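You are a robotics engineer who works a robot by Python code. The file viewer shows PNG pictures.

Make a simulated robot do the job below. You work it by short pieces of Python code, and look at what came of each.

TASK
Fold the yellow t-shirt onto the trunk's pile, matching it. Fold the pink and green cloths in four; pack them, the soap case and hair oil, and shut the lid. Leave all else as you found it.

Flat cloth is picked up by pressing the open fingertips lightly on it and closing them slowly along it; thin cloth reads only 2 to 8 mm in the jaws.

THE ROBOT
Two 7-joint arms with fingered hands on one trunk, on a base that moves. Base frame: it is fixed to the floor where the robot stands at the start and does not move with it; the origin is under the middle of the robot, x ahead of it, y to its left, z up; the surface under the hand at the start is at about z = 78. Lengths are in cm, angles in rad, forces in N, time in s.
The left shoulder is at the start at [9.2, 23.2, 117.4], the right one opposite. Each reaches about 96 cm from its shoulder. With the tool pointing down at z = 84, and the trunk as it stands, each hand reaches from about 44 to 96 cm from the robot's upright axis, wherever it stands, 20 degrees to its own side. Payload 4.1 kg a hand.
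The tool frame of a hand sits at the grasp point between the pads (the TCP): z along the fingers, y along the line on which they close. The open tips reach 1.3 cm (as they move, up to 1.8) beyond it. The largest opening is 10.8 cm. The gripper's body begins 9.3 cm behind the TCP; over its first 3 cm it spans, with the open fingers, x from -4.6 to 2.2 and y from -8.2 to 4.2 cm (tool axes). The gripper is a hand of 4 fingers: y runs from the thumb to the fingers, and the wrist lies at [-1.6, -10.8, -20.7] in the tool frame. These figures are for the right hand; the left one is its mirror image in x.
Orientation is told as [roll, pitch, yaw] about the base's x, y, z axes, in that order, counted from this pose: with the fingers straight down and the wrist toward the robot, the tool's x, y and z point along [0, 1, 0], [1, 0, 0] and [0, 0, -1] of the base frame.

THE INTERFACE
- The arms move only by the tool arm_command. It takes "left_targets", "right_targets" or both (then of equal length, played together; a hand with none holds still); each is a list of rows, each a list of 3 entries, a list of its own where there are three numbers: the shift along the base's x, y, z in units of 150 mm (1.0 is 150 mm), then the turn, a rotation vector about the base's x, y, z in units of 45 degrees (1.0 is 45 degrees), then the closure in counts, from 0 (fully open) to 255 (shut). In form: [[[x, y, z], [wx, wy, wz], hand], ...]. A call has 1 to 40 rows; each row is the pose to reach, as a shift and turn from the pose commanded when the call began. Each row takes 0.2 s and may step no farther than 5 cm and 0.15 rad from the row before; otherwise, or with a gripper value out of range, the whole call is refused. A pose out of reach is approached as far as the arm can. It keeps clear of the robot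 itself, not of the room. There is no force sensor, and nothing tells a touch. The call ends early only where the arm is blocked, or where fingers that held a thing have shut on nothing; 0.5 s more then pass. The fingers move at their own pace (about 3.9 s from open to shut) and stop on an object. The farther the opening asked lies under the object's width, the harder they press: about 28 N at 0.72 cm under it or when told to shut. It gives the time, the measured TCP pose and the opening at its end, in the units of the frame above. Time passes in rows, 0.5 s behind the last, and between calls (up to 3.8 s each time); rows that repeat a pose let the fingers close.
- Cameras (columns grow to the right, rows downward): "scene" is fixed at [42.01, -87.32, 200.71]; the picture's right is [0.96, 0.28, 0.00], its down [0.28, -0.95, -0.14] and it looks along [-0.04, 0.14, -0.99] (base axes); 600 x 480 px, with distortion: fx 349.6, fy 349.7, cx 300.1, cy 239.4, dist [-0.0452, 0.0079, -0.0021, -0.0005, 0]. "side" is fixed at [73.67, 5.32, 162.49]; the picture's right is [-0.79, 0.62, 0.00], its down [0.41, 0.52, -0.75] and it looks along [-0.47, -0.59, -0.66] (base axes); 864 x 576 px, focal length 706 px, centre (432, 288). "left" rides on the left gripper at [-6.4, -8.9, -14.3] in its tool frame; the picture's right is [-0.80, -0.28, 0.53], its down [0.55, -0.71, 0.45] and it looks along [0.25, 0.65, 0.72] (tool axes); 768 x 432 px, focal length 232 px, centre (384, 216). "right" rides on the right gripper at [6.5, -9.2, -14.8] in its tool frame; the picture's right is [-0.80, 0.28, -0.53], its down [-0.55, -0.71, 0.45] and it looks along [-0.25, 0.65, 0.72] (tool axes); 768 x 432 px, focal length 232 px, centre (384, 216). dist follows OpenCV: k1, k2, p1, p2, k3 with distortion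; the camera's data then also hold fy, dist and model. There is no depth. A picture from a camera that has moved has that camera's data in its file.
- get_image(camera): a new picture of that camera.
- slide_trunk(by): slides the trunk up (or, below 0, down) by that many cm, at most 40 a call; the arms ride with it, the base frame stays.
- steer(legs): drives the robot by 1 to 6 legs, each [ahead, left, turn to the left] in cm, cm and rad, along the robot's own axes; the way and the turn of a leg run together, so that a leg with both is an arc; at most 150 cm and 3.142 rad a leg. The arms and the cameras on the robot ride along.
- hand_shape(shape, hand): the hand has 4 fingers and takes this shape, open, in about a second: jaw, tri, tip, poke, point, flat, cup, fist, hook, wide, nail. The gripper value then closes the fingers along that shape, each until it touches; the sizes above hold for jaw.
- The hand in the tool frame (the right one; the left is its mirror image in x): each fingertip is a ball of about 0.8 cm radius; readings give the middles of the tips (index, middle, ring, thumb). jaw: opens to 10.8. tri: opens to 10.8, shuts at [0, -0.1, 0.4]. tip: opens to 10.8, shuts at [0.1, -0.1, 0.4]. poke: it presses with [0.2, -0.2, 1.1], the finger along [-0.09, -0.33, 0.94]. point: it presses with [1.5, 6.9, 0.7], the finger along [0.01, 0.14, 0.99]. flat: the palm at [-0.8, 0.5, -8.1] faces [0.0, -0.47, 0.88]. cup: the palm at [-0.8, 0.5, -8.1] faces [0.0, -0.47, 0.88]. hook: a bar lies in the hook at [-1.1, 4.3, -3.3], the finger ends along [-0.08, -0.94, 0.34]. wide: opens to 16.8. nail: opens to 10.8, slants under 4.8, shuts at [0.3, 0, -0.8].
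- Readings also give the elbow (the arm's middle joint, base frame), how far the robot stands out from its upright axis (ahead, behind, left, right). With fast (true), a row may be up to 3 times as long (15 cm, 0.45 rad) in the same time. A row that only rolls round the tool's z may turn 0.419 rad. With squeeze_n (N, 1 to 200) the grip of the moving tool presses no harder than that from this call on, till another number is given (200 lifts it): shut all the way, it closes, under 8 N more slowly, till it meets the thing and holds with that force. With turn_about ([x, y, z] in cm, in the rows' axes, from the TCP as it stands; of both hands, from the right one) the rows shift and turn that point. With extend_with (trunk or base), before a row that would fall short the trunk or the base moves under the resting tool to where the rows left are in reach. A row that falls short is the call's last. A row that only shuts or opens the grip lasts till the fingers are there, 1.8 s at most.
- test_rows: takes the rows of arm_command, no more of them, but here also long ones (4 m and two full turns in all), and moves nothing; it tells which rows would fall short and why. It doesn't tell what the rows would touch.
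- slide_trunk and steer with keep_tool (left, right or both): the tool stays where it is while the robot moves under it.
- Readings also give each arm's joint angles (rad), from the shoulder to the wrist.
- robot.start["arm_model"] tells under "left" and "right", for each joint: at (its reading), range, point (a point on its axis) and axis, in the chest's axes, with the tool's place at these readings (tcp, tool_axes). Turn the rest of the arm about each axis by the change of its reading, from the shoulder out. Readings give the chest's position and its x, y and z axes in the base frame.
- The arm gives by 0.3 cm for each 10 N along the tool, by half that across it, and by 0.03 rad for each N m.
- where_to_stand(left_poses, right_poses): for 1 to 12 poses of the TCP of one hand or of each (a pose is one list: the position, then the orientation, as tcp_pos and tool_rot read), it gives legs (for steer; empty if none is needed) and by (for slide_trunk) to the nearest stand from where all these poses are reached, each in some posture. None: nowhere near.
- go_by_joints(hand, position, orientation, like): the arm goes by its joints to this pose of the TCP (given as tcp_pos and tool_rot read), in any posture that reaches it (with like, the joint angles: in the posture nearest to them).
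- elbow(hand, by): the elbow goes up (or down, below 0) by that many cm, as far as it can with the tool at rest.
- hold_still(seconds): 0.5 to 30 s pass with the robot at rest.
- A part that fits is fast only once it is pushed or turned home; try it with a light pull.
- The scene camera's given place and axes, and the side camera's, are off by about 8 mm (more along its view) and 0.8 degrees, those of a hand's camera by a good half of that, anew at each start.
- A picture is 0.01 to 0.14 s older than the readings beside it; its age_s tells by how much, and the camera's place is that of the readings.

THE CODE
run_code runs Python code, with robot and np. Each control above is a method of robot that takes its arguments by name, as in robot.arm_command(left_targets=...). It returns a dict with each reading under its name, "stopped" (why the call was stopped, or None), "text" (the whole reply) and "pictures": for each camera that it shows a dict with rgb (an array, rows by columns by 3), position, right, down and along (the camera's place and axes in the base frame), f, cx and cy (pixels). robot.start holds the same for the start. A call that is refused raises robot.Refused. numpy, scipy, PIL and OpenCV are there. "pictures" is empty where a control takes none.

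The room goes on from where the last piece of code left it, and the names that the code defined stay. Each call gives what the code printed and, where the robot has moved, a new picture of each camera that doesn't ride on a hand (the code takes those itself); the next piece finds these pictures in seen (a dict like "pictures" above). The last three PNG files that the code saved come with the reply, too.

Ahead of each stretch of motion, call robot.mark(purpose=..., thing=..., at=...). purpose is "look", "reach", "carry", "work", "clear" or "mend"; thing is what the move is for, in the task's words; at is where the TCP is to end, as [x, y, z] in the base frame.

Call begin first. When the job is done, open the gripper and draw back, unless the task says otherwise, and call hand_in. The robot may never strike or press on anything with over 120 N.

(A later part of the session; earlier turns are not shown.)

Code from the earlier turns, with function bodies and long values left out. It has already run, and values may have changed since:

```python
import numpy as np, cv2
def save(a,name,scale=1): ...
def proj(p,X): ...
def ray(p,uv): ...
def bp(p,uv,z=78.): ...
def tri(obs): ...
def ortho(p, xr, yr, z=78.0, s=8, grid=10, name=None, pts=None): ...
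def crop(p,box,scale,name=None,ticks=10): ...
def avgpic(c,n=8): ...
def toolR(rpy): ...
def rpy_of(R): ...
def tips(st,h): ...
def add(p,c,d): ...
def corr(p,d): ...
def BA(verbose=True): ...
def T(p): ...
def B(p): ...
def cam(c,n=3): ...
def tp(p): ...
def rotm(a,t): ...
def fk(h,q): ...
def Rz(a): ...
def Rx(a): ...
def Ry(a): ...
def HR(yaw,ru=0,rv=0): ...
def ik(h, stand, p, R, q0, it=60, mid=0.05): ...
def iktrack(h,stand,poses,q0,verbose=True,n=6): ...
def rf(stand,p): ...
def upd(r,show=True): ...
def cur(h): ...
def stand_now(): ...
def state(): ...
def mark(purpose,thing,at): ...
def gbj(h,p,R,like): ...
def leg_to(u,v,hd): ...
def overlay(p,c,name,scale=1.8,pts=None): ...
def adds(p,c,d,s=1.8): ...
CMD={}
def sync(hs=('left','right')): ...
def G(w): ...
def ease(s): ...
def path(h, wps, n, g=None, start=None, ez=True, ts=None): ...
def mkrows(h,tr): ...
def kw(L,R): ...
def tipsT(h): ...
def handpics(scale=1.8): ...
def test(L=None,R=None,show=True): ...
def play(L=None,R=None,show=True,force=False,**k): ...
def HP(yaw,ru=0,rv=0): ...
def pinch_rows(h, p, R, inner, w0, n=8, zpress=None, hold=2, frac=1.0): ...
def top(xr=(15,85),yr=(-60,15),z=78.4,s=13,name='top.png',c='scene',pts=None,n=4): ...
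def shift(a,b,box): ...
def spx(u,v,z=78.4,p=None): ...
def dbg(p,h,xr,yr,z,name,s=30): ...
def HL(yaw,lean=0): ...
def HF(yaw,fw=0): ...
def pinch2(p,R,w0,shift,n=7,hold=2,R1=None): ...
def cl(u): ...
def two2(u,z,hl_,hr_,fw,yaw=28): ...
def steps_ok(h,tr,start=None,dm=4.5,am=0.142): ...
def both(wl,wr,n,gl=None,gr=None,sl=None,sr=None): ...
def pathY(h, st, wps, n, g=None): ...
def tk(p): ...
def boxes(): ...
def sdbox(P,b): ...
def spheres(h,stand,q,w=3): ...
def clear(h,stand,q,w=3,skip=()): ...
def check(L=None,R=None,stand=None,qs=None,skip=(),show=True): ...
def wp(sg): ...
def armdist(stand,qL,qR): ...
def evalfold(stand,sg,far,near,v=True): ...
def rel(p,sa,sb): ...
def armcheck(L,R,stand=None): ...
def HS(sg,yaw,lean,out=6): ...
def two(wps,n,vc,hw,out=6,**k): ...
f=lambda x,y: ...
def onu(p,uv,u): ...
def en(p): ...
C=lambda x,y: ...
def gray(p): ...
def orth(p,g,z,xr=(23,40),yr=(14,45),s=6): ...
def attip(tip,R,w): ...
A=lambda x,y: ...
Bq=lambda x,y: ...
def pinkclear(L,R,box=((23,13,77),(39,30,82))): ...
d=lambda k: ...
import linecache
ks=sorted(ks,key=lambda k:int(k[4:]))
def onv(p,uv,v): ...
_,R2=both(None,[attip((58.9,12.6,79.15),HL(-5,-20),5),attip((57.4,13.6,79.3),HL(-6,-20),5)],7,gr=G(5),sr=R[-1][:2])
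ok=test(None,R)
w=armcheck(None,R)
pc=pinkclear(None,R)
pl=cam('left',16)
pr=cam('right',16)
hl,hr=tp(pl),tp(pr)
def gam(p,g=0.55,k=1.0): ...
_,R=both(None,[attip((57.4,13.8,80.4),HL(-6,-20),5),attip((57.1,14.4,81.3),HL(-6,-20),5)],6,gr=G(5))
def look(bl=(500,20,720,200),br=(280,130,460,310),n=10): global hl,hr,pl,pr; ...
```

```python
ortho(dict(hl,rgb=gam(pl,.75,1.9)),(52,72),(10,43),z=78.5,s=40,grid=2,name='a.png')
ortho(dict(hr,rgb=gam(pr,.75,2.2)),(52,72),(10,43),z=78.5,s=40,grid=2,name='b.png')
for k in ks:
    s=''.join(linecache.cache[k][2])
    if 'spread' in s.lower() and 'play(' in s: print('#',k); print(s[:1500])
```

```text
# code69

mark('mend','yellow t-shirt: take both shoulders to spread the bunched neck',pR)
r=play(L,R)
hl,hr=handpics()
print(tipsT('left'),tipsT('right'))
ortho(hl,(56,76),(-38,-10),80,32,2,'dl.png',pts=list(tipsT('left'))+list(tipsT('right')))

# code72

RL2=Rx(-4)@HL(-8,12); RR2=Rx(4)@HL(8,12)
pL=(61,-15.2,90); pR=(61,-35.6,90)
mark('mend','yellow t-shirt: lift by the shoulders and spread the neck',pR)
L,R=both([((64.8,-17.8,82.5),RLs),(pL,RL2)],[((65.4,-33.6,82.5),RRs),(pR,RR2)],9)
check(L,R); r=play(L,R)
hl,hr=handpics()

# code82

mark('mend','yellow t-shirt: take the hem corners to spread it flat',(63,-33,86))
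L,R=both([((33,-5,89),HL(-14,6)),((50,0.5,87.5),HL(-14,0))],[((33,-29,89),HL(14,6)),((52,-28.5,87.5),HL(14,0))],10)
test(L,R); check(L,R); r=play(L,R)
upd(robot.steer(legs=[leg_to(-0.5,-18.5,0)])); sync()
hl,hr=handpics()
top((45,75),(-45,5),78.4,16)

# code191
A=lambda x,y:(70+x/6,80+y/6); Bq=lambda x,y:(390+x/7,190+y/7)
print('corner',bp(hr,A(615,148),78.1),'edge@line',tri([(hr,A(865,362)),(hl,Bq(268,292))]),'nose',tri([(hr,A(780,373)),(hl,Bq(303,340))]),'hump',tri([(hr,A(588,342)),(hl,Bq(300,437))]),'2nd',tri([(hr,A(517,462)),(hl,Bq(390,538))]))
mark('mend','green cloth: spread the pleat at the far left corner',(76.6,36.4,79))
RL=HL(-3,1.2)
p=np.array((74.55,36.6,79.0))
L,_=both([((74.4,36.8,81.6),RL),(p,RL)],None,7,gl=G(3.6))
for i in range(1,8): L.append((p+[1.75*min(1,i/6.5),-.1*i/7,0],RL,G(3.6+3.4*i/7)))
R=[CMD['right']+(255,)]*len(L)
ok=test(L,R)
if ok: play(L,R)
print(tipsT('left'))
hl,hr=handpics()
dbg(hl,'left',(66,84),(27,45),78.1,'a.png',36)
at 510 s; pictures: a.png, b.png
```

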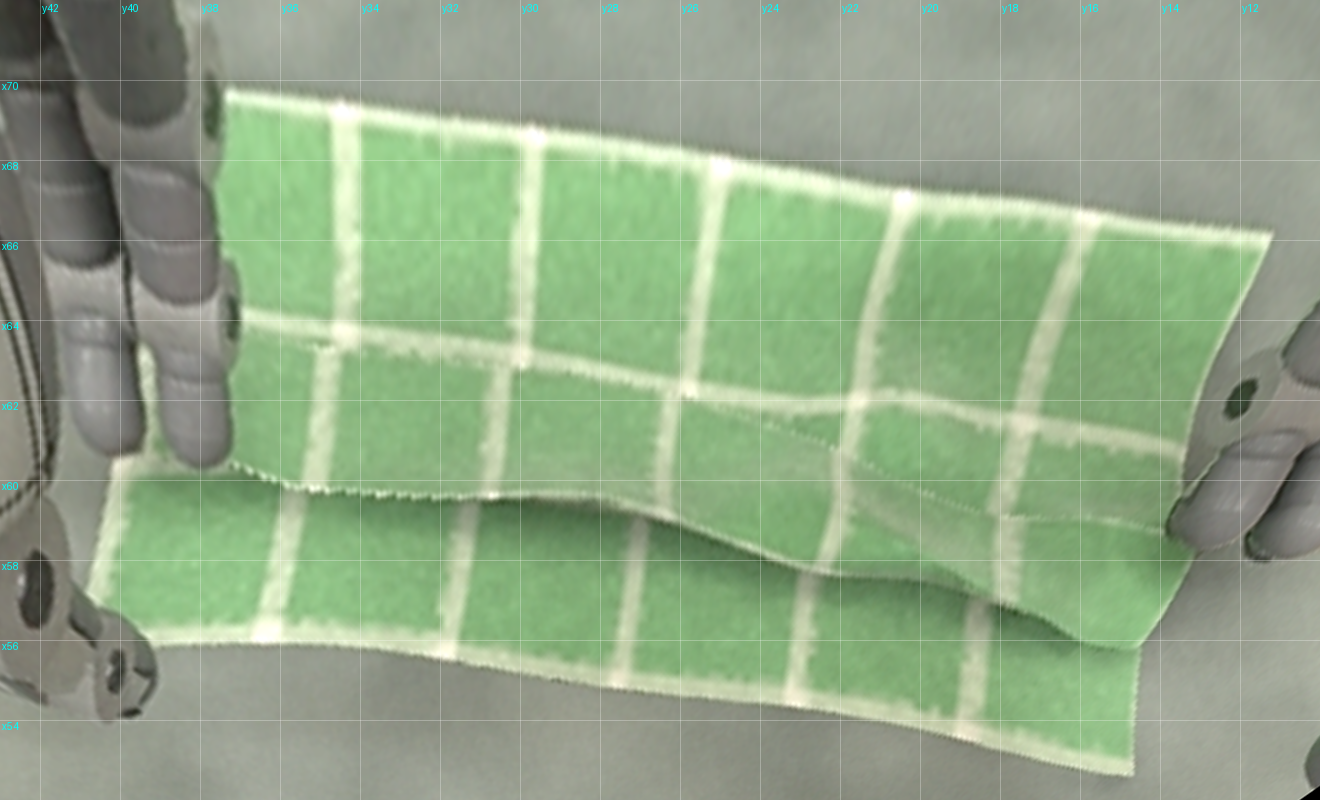

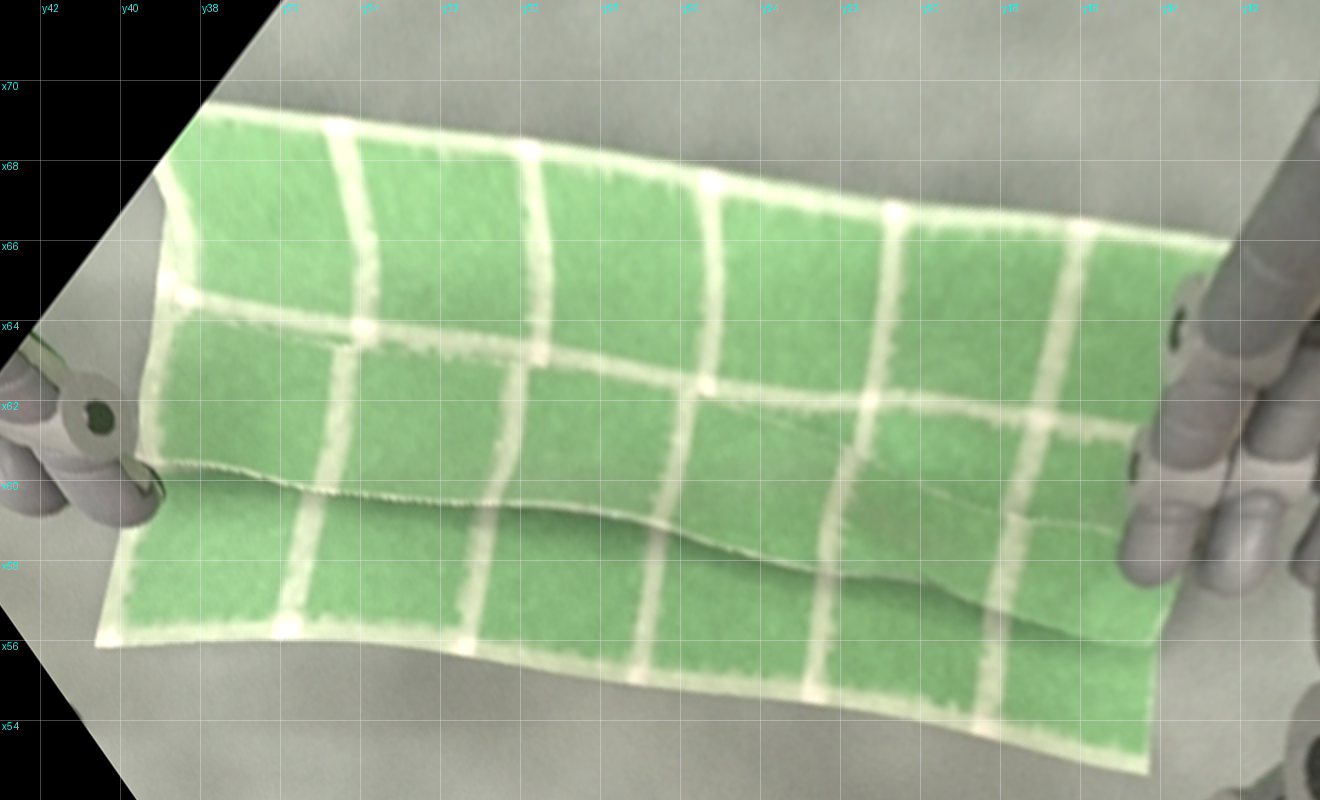

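```python
PL=np.array((65.95,34.35,78.72)); PR=np.array((61.85,17.5,78.72))
RLs=lambda le:HS(1,8,le,6); RRs=lambda le:HS(-1,-3,le,6)
up=lambda k:np.array((0,0,k))
mark('mend','green cloth: roll the folded-back edge out',attip(PR,RRs(0),1.4)[0])
L,R=both([attip(PL+(-.6,.3,3.2),RLs(-1),1.4),attip(PL+up(1.6),RLs(-1),1.4),attip(PL,RLs(-1),1.4)],
         [attip(PR+(-.5,-.3,3.4),RRs(-5),1.4),attip(PR+up(1.8),RRs(-1),1.4),attip(PR,RRs(-1),1.4)],11,gl=G(1.4),gr=G(1.4))
ok=test(L,R); c=check(L,R); w=armcheck(L,R); pc=pinkclear(L,R)
if ok and w[0]>1 and pc>0:
    play(L,R); print(tipsT('left'),tipsT('right'))
    look((340,60,700,300),(80,60,440,300))
```

```text
TEST: every row is in reach
 check left (6.8, 'palm', 'table', 10) min|q6| 0.88 end q [ 0.45  0.36 -0.83  1.38  0.21 -0.88  0.8 ] elb [ 25.  56. 104.] err 0.0
 check right (6.8, 'palm', 'table', 10) min|q6| 1.09 end q [ 0.47  0.36 -1.05  1.47  0.01 -1.09  1.34] elb [ 28. -11. 104.] err 0.0
 arms (3.8, 'cam', 'cam', 8)
 pink {'left': (14.0, 'wrist', 10), 'right': (9.8, 'wrist', 10)}
t 512.6 stopped None stand [ -0.52  22.04   1.84 136.1 ]
  left [64.46 34.59 79.44] rpy [-6.  -0.1 -8.1] w 1.28 q [ 0.45  0.35 -0.81  1.39  0.2  -0.89  0.79] elb [ 25.  56. 104.]
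  right [60.25 17.55 79.31] rpy [ 5.8  1.3 -2.6] w 1.51 q [ 0.47  0.37 -1.04  1.49  0.01 -1.1   1.33] elb [ 27. -11. 104.]
   left meas-cmd [-0.01 -0.01  0.3 ] tips [[-0.91, 1.38, 0.59], [1.03, 1.36, 0.44], [2.69, 1.48, 0.0], [-0.08, -1.49, 0.3]]
   right meas-cmd [-0.11  0.02  0.14] tips [[0.73, 1.5, 0.4], [-1.04, 1.43, 0.43], [-2.63, 1.5, -0.12], [0.01, -1.52, 0.41]]
[[65.69 33.44 78.95]
 [65.95 35.37 78.9 ]
 [66.31 37.03 79.16]
 [62.97 34.7  79.15]] [[61.78 18.25 78.95]
 [61.62 16.5  78.74]
 [61.63 14.86 79.13]
 [58.73 17.68 78.94]]
at 513 s; pictures: scene, side, a.png, b.png
```

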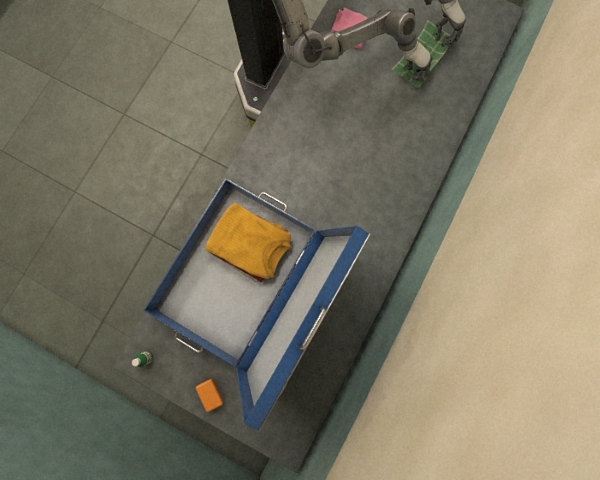

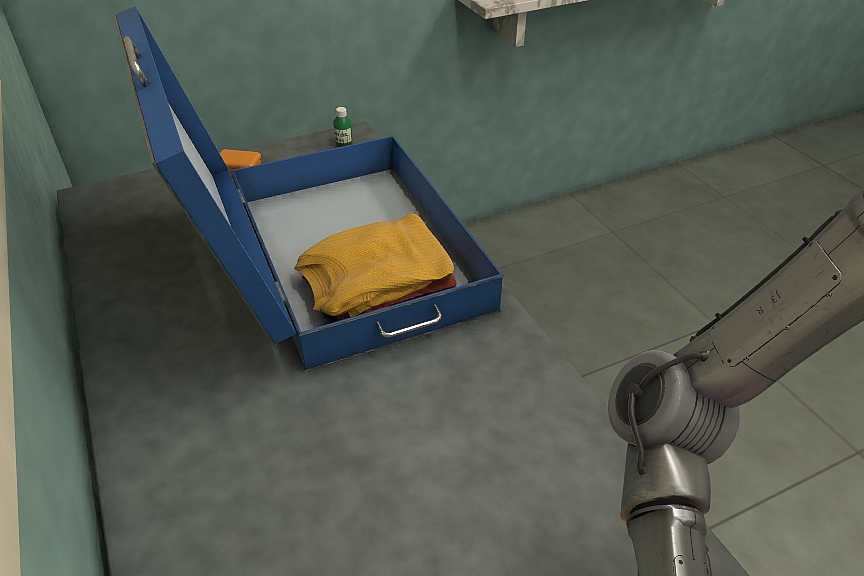

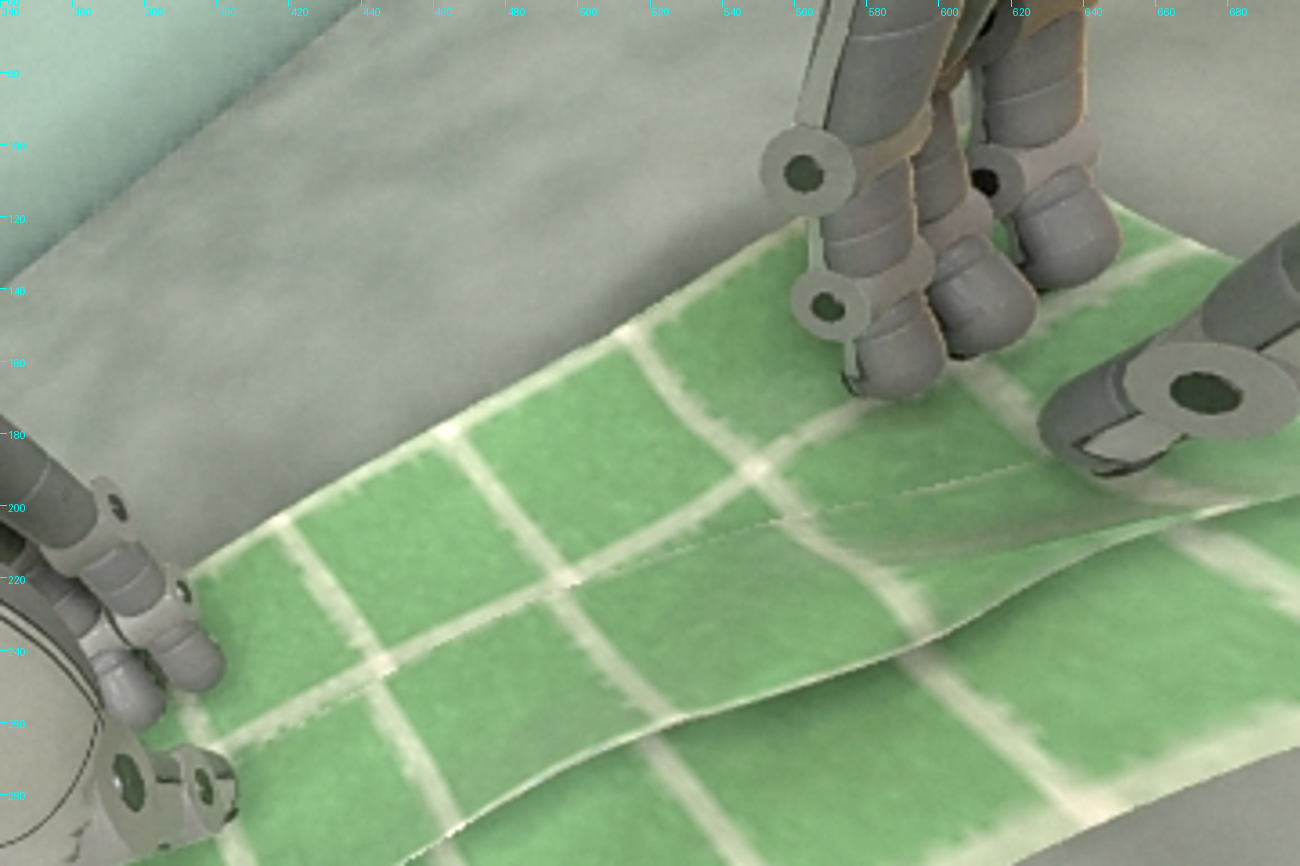

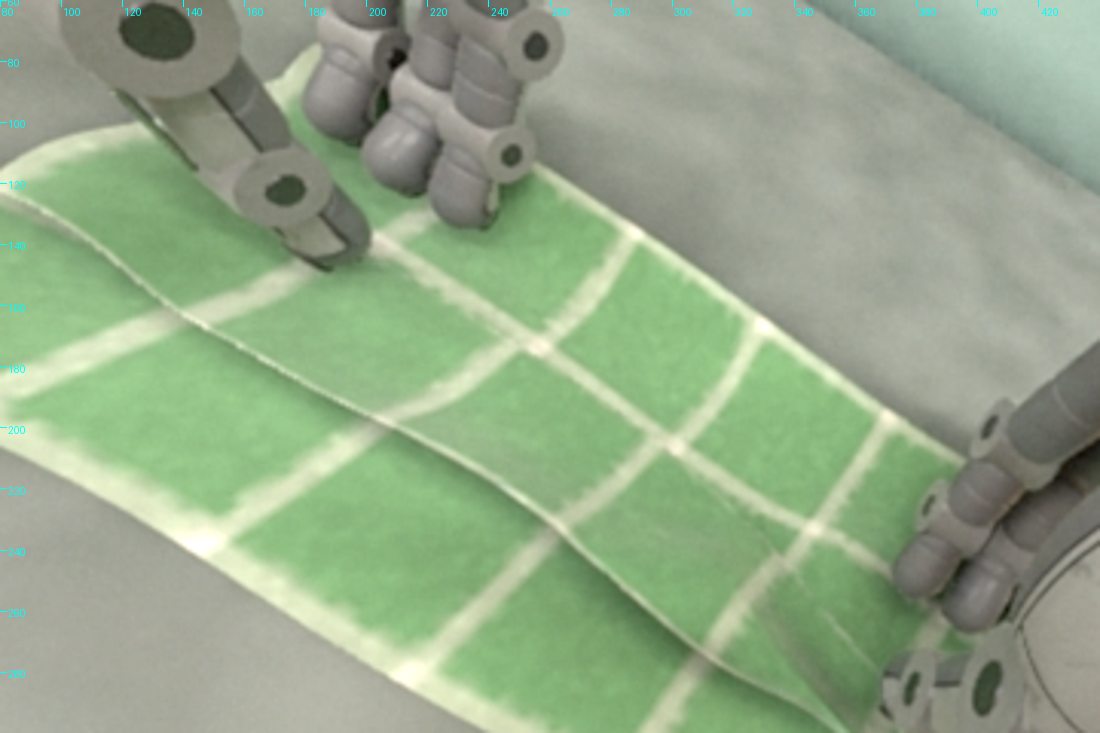

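```python
wl=np.linspace(1.4,4.2,8)[1:]; wr=[1.4,1.4,1.4,1.4,1.8,2.2,2.6]
L=[attip(PL+up(.05),RLs(-.8),w)+(G(w),) for w in wl]; R=[attip(PR+up(-.05),RRs(-.8),w)+(G(w),) for w in wr]
play(L,R); print(tipsT('left'),tipsT('right'))
look((340,60,760,340),(20,60,440,340))
```

```text
t 514.5 stopped None stand [ -0.53  22.05   1.84 136.05]
  left [63.   34.79 79.43] rpy [-6.  -0.3 -8. ] w 4.58 q [ 0.42  0.37 -0.82  1.44  0.18 -0.9   0.81] elb [ 24.  57. 104.]
  right [59.68 17.57 79.34] rpy [ 5.7  1.1 -2.6] w 2.79 q [ 0.46  0.37 -1.04  1.51  0.   -1.11  1.33] elb [ 27. -11. 104.]
   left meas-cmd [-0.08 -0.01  0.24] tips [[-0.88, 2.78, 0.47], [1.02, 3.18, 0.39], [2.72, 2.83, 0.06], [0.38, -3.35, 0.33]]
   right meas-cmd [-0.07  0.01  0.21] tips [[0.78, 2.15, 0.33], [-1.05, 2.28, 0.43], [-2.61, 2.16, 0.16], [-0.06, -2.13, 0.31]]
[[65.63 33.49 79.07]
 [66.29 35.31 78.95]
 [66.18 37.07 79.1 ]
 [59.73 35.6  79.05]] [[61.86 18.28 79.05]
 [61.91 16.47 78.76]
 [61.72 14.89 78.88]
 [57.55 17.63 79.07]]
at 516 s; pictures: scene, side, a.png, b.png
```

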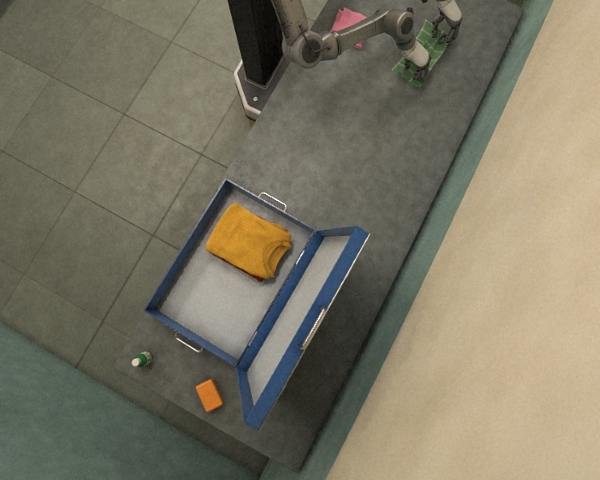

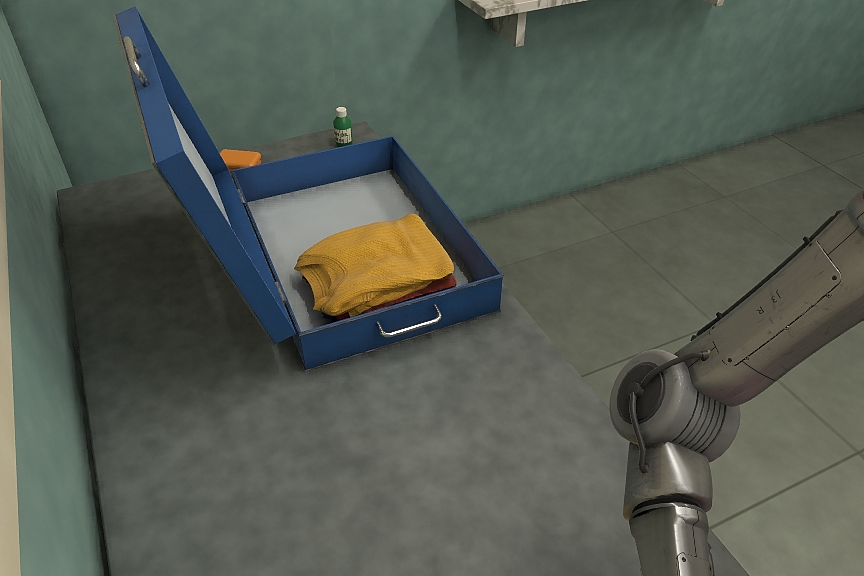

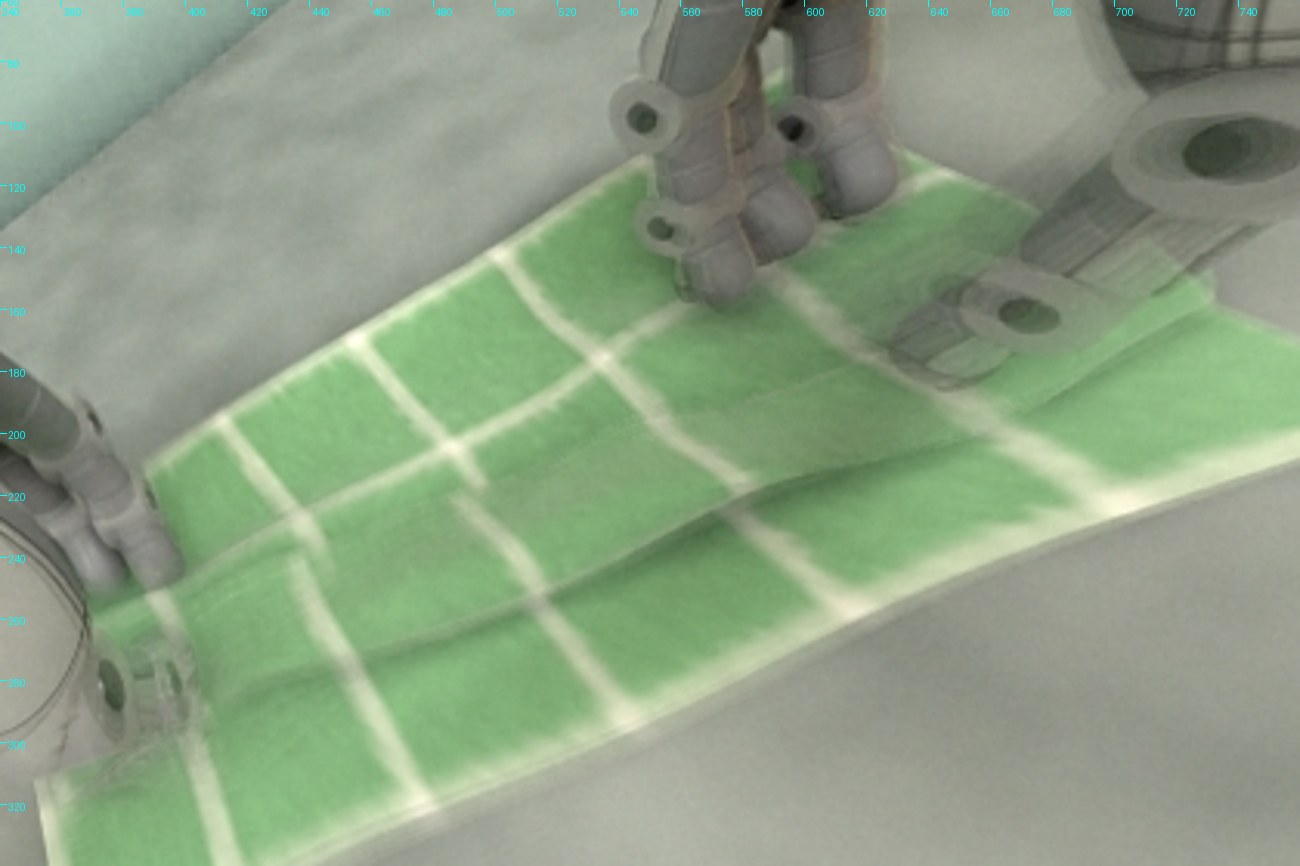

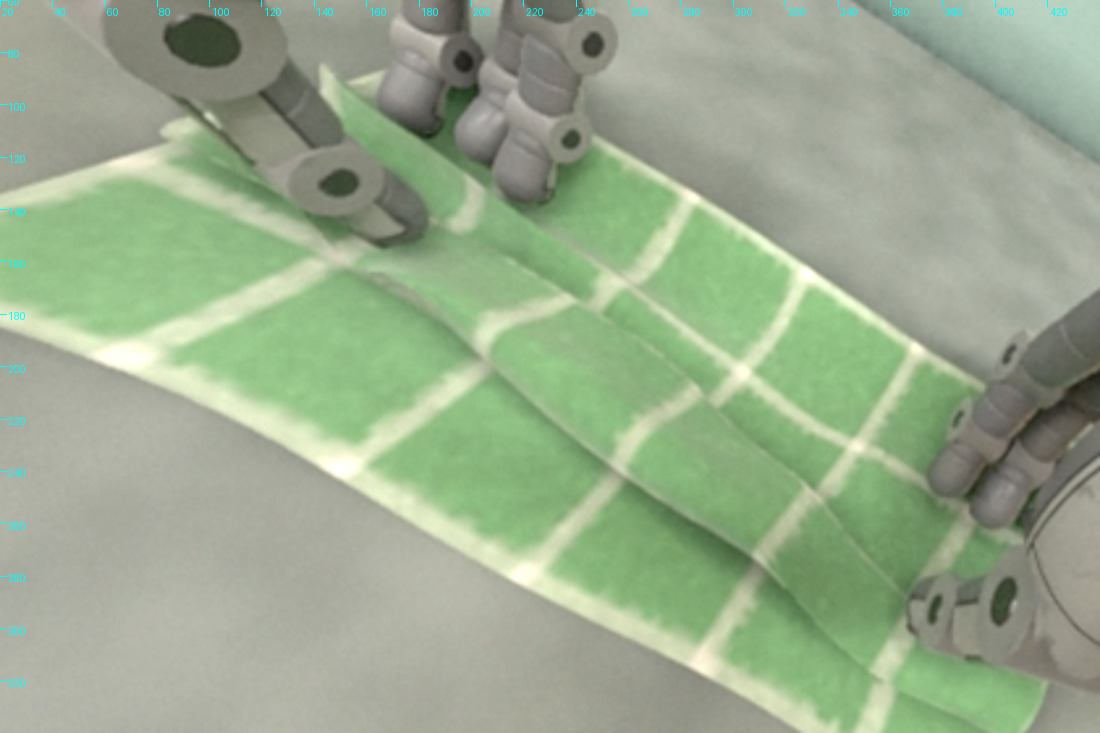

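```python
r=robot.get_image(camera='left'); print([k for k in r.keys()])
look((340,60,760,360),(20,60,440,360))
try:
    upd(r); print(tipsT('left'),tipsT('right'))
except Exception as e: print(e)
```

```text
['stopped', 'text', 'taken', 'pictures']
t 514.5 stopped None stand [ -0.53  22.05   1.84 136.05]
  left [63.   34.79 79.43] rpy [-6.  -0.3 -8. ] w 4.58 q [ 0.42  0.37 -0.82  1.44  0.18 -0.9   0.81] elb [ 24.  57. 104.]
  right [59.68 17.57 79.34] rpy [ 5.7  1.1 -2.6] w 2.79 q [ 0.46  0.37 -1.04  1.51  0.   -1.11  1.33] elb [ 27. -11. 104.]
[[65.63 33.49 79.07]
 [66.29 35.31 78.95]
 [66.18 37.07 79.1 ]
 [59.73 35.6  79.05]] [[61.86 18.28 79.05]
 [61.91 16.47 78.76]
 [61.72 14.89 78.88]
 [57.55 17.63 79.07]]
at 516 s; pictures: a.png, b.png
```

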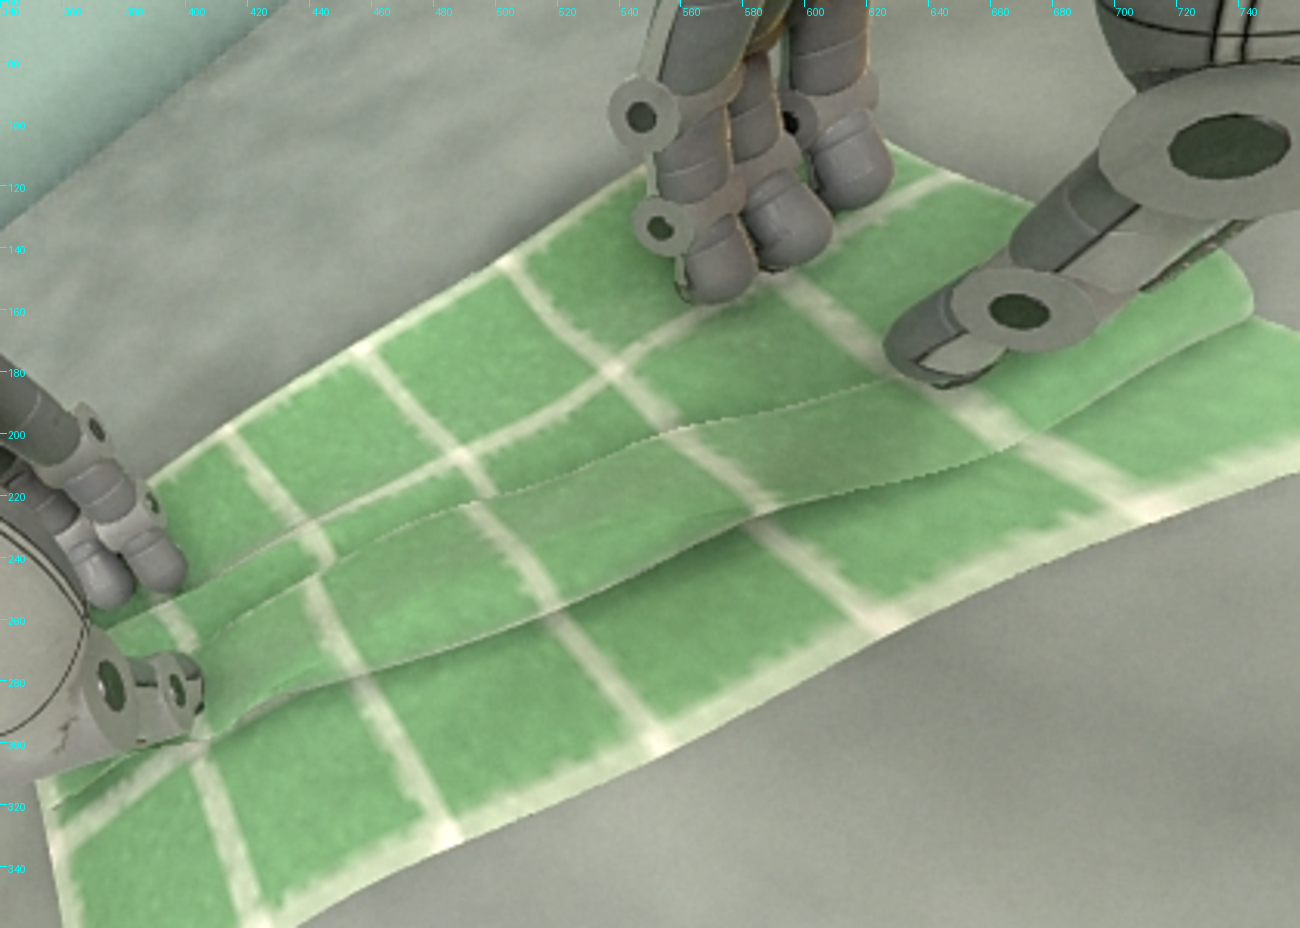

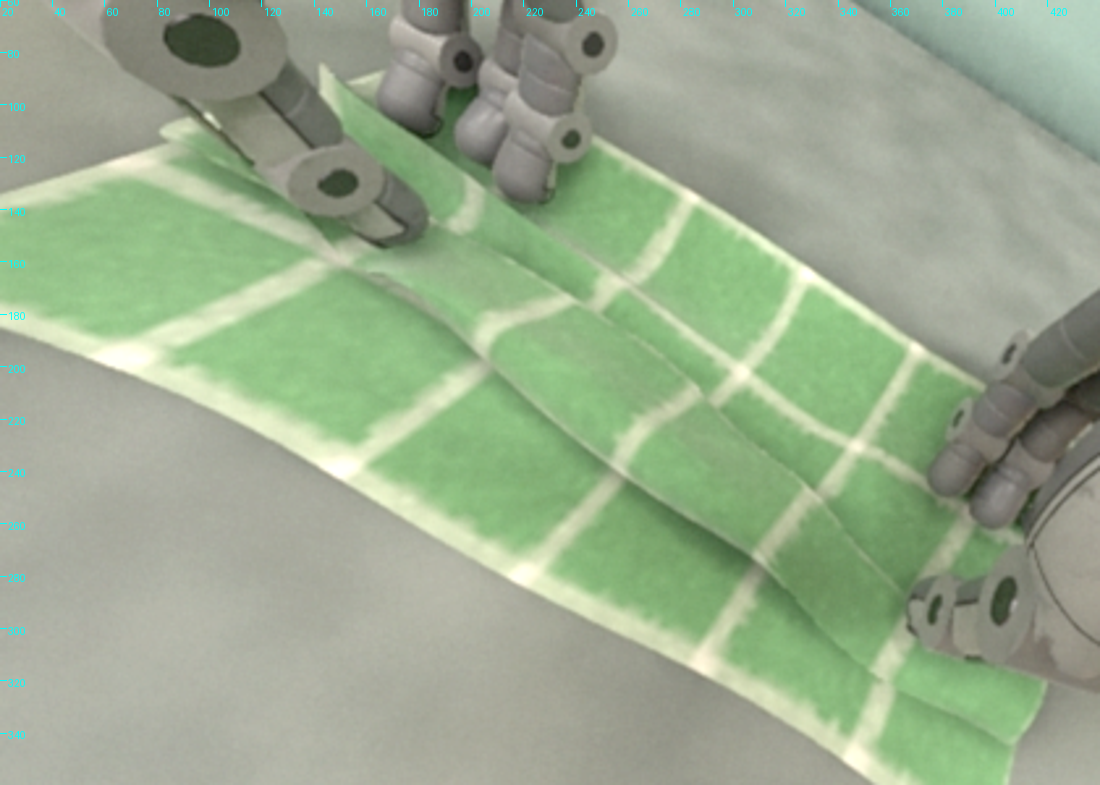

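```python
ortho(dict(hl,rgb=gam(pl,.75,1.9)),(50,72),(10,43),z=78.5,s=40,grid=2,name='a.png')
ortho(dict(hr,rgb=gam(pr,.75,2.2)),(50,72),(10,43),z=78.5,s=40,grid=2,name='b.png')
crop(gam(pr,.75,2.2),(60,70,280,220),6,'c.png',ticks=20)
print(r['text'][:600])
```

```text
taken
at 516 s; pictures: a.png, b.png, c.png
```

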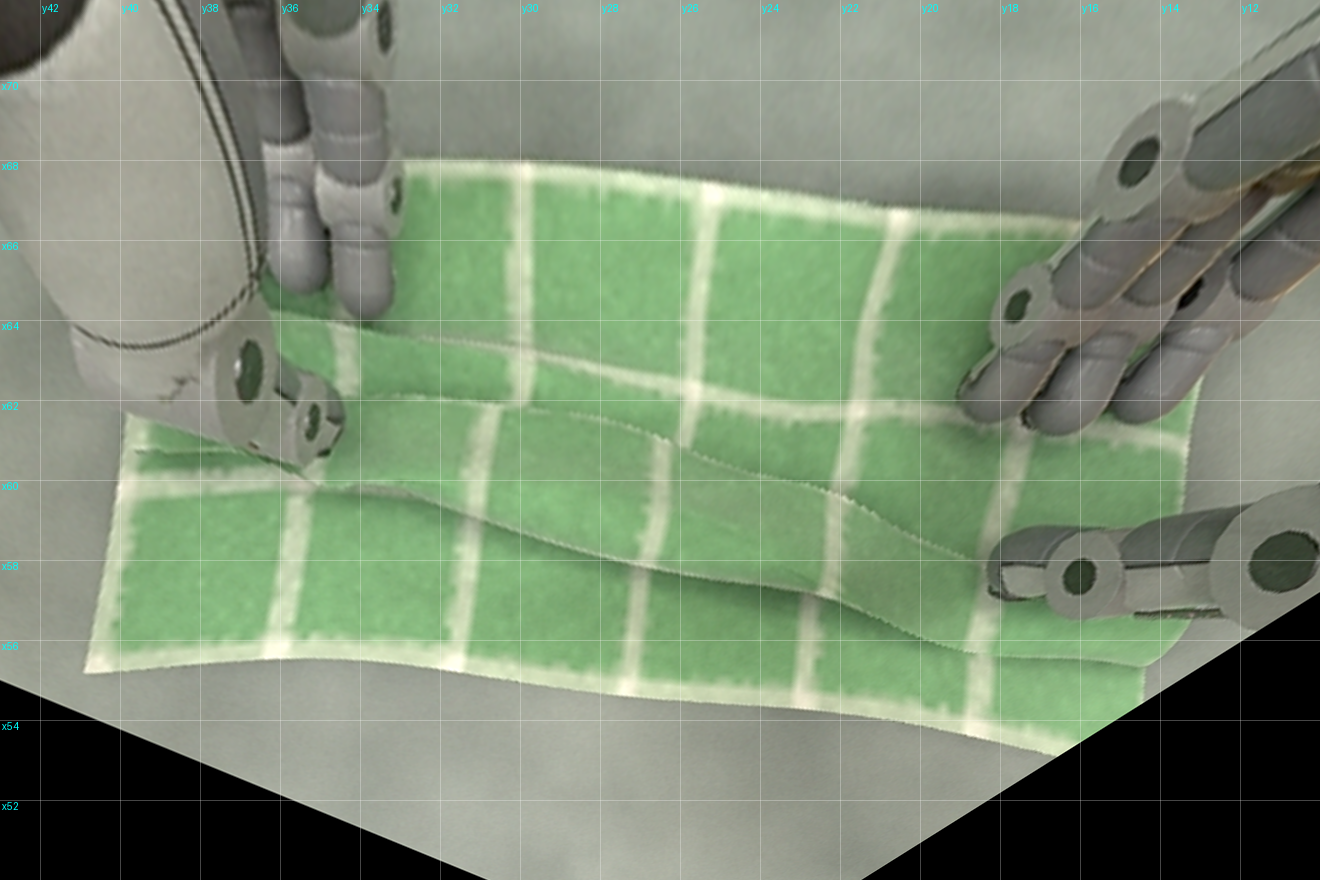

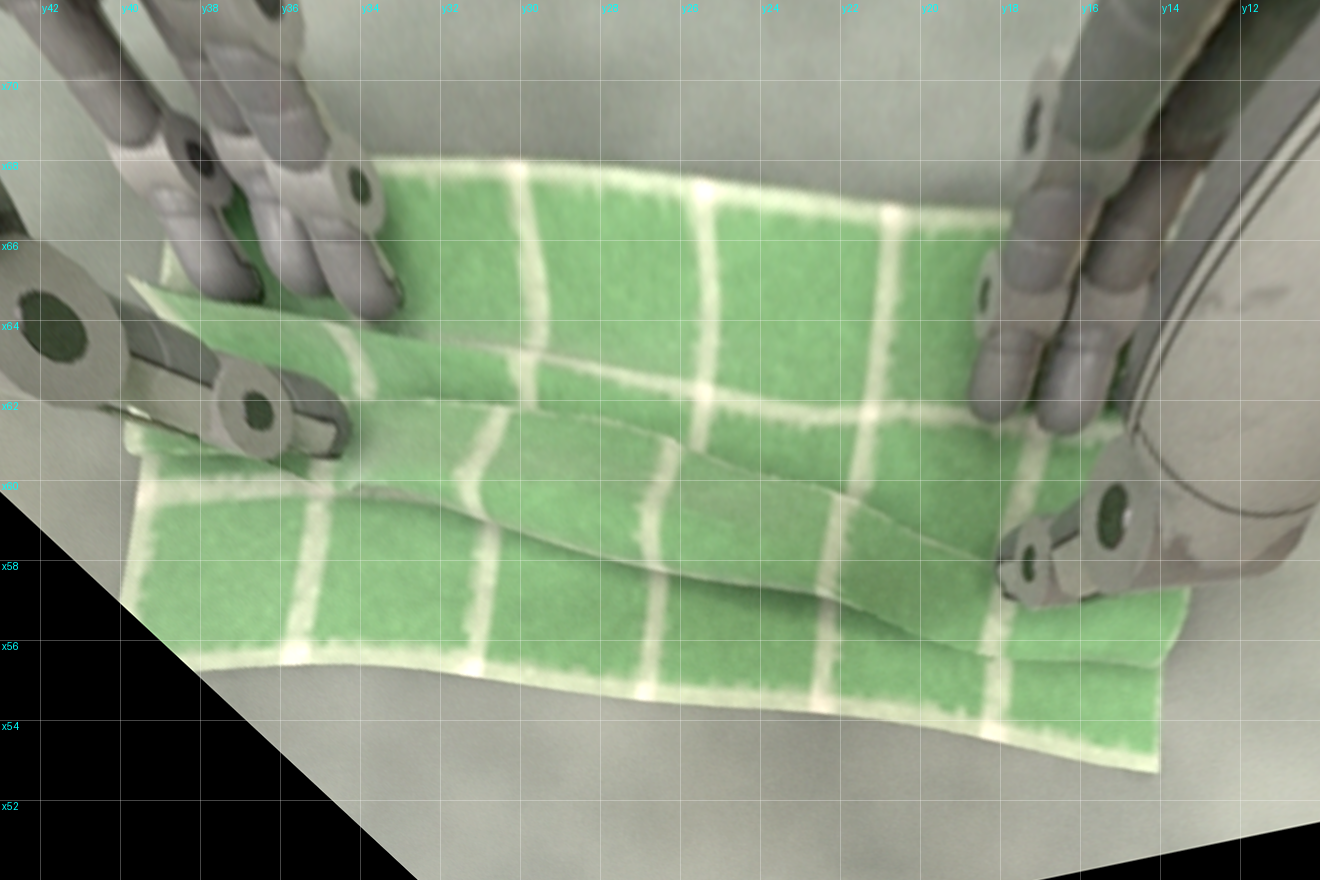

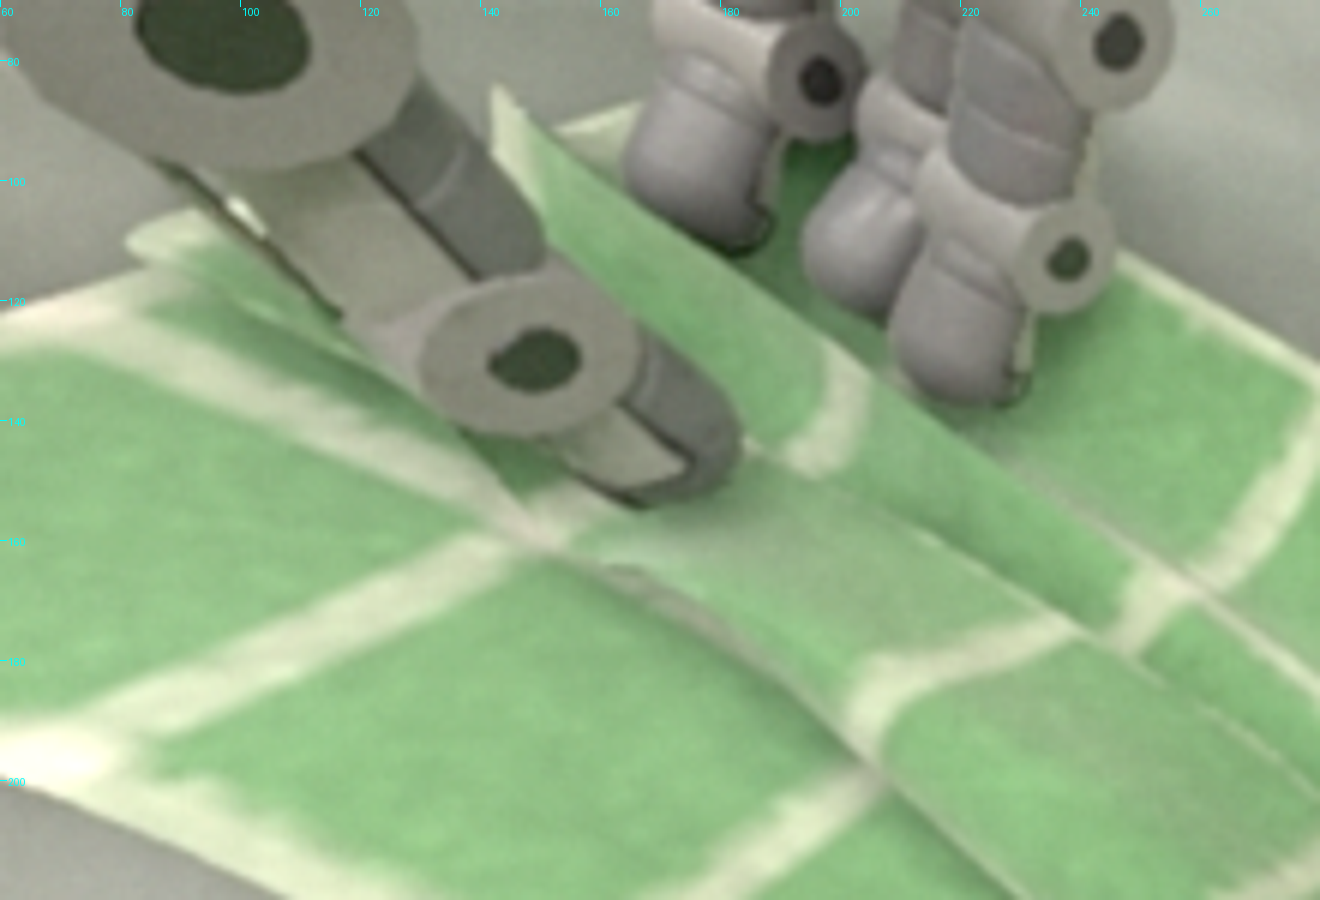

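```python
p0,R0_=CMD['left']; pR0,RR0=CMD['right']
L=[(p0,R0_,G(4.7))]*4+[attip(PL+up(.05),RLs(-.8),w)+(G(w+.15),) for w in(4.7,5.2,5.6)]
R=[(pR0,RR0,G(2.6))]*5+[attip(PR,RRs(-.8),w)+(G(w),) for w in(3.0,3.3)]
L2,R2=both([attip(PL+up(.5),RLs(-10),6),attip(PL+(-.8,0,1.1),RLs(-24),6)],[attip(PR+up(.5),RRs(-10),4),attip(PR+(0,0,1.1),RRs(-24),5)],6,gl=G(6.2),gr=lambda x:G(3.6+1.4*x),sl=L[-1][:2],sr=R[-1][:2])
L+=L2; R+=R2
ok=test(L,R); c=check(L,R); w=armcheck(L,R)
if ok and w[0]>1:
    play(L,R); print(tipsT('left'),tipsT('right'))
    look((340,60,760,360),(20,60,440,360))
    ortho(dict(hl,rgb=gam(pl,.75,1.9)),(50,72),(10,43),z=78.5,s=40,grid=2,name='c.png')
```

```text
TEST: every row is in reach
 check left (6.8, 'palm', 'table', 0) min|q6| 0.89 end q [ 0.63  0.38 -0.84  1.35  0.66 -1.27  0.66] elb [ 31.  56. 108.] err 0.0
 check right (6.8, 'palm', 'table', 0) min|q6| 1.10 end q [ 0.62  0.36 -0.97  1.46  0.57 -1.32  1.1 ] elb [ 33. -10. 108.] err 0.0
 arms (3.7, 'cam', 'cam', 4)
t 519.5 stopped None stand [ -0.52  22.04   1.84 136.06]
  left [61.86 35.   81.81] rpy [ -6.6  23.1 -10.5] w 6.22 q [ 0.63  0.37 -0.82  1.36  0.64 -1.28  0.66] elb [ 31.  56. 108.]
  right [58.99 17.53 81.66] rpy [ 6.6 24.3 -0.4] w 4.96 q [ 0.62  0.38 -0.96  1.48  0.57 -1.33  1.11] elb [ 32. -10. 108.]
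   left meas-cmd [-0.02 -0.01  0.12] tips [[-0.81, 3.8, 0.41], [1.03, 3.88, 0.47], [2.75, 3.9, -0.01], [0.38, -3.92, 0.3]]
   right meas-cmd [-0.02  0.07  0.11] tips [[0.85, 3.15, 0.43], [-0.94, 3.21, 0.46], [-2.79, 3.35, -0.08], [-0.31, -3.34, 0.33]]
[[65.02 33.55 80.03]
 [65.32 35.35 79.75]
 [65.76 37.06 80.  ]
 [58.24 36.02 83.03]] [[61.74 18.41 80.06]
 [61.68 16.63 79.82]
 [61.93 14.73 80.06]
 [55.8  17.28 82.7 ]]
at 519 s; pictures: scene, side, a.png, b.png, c.png
```

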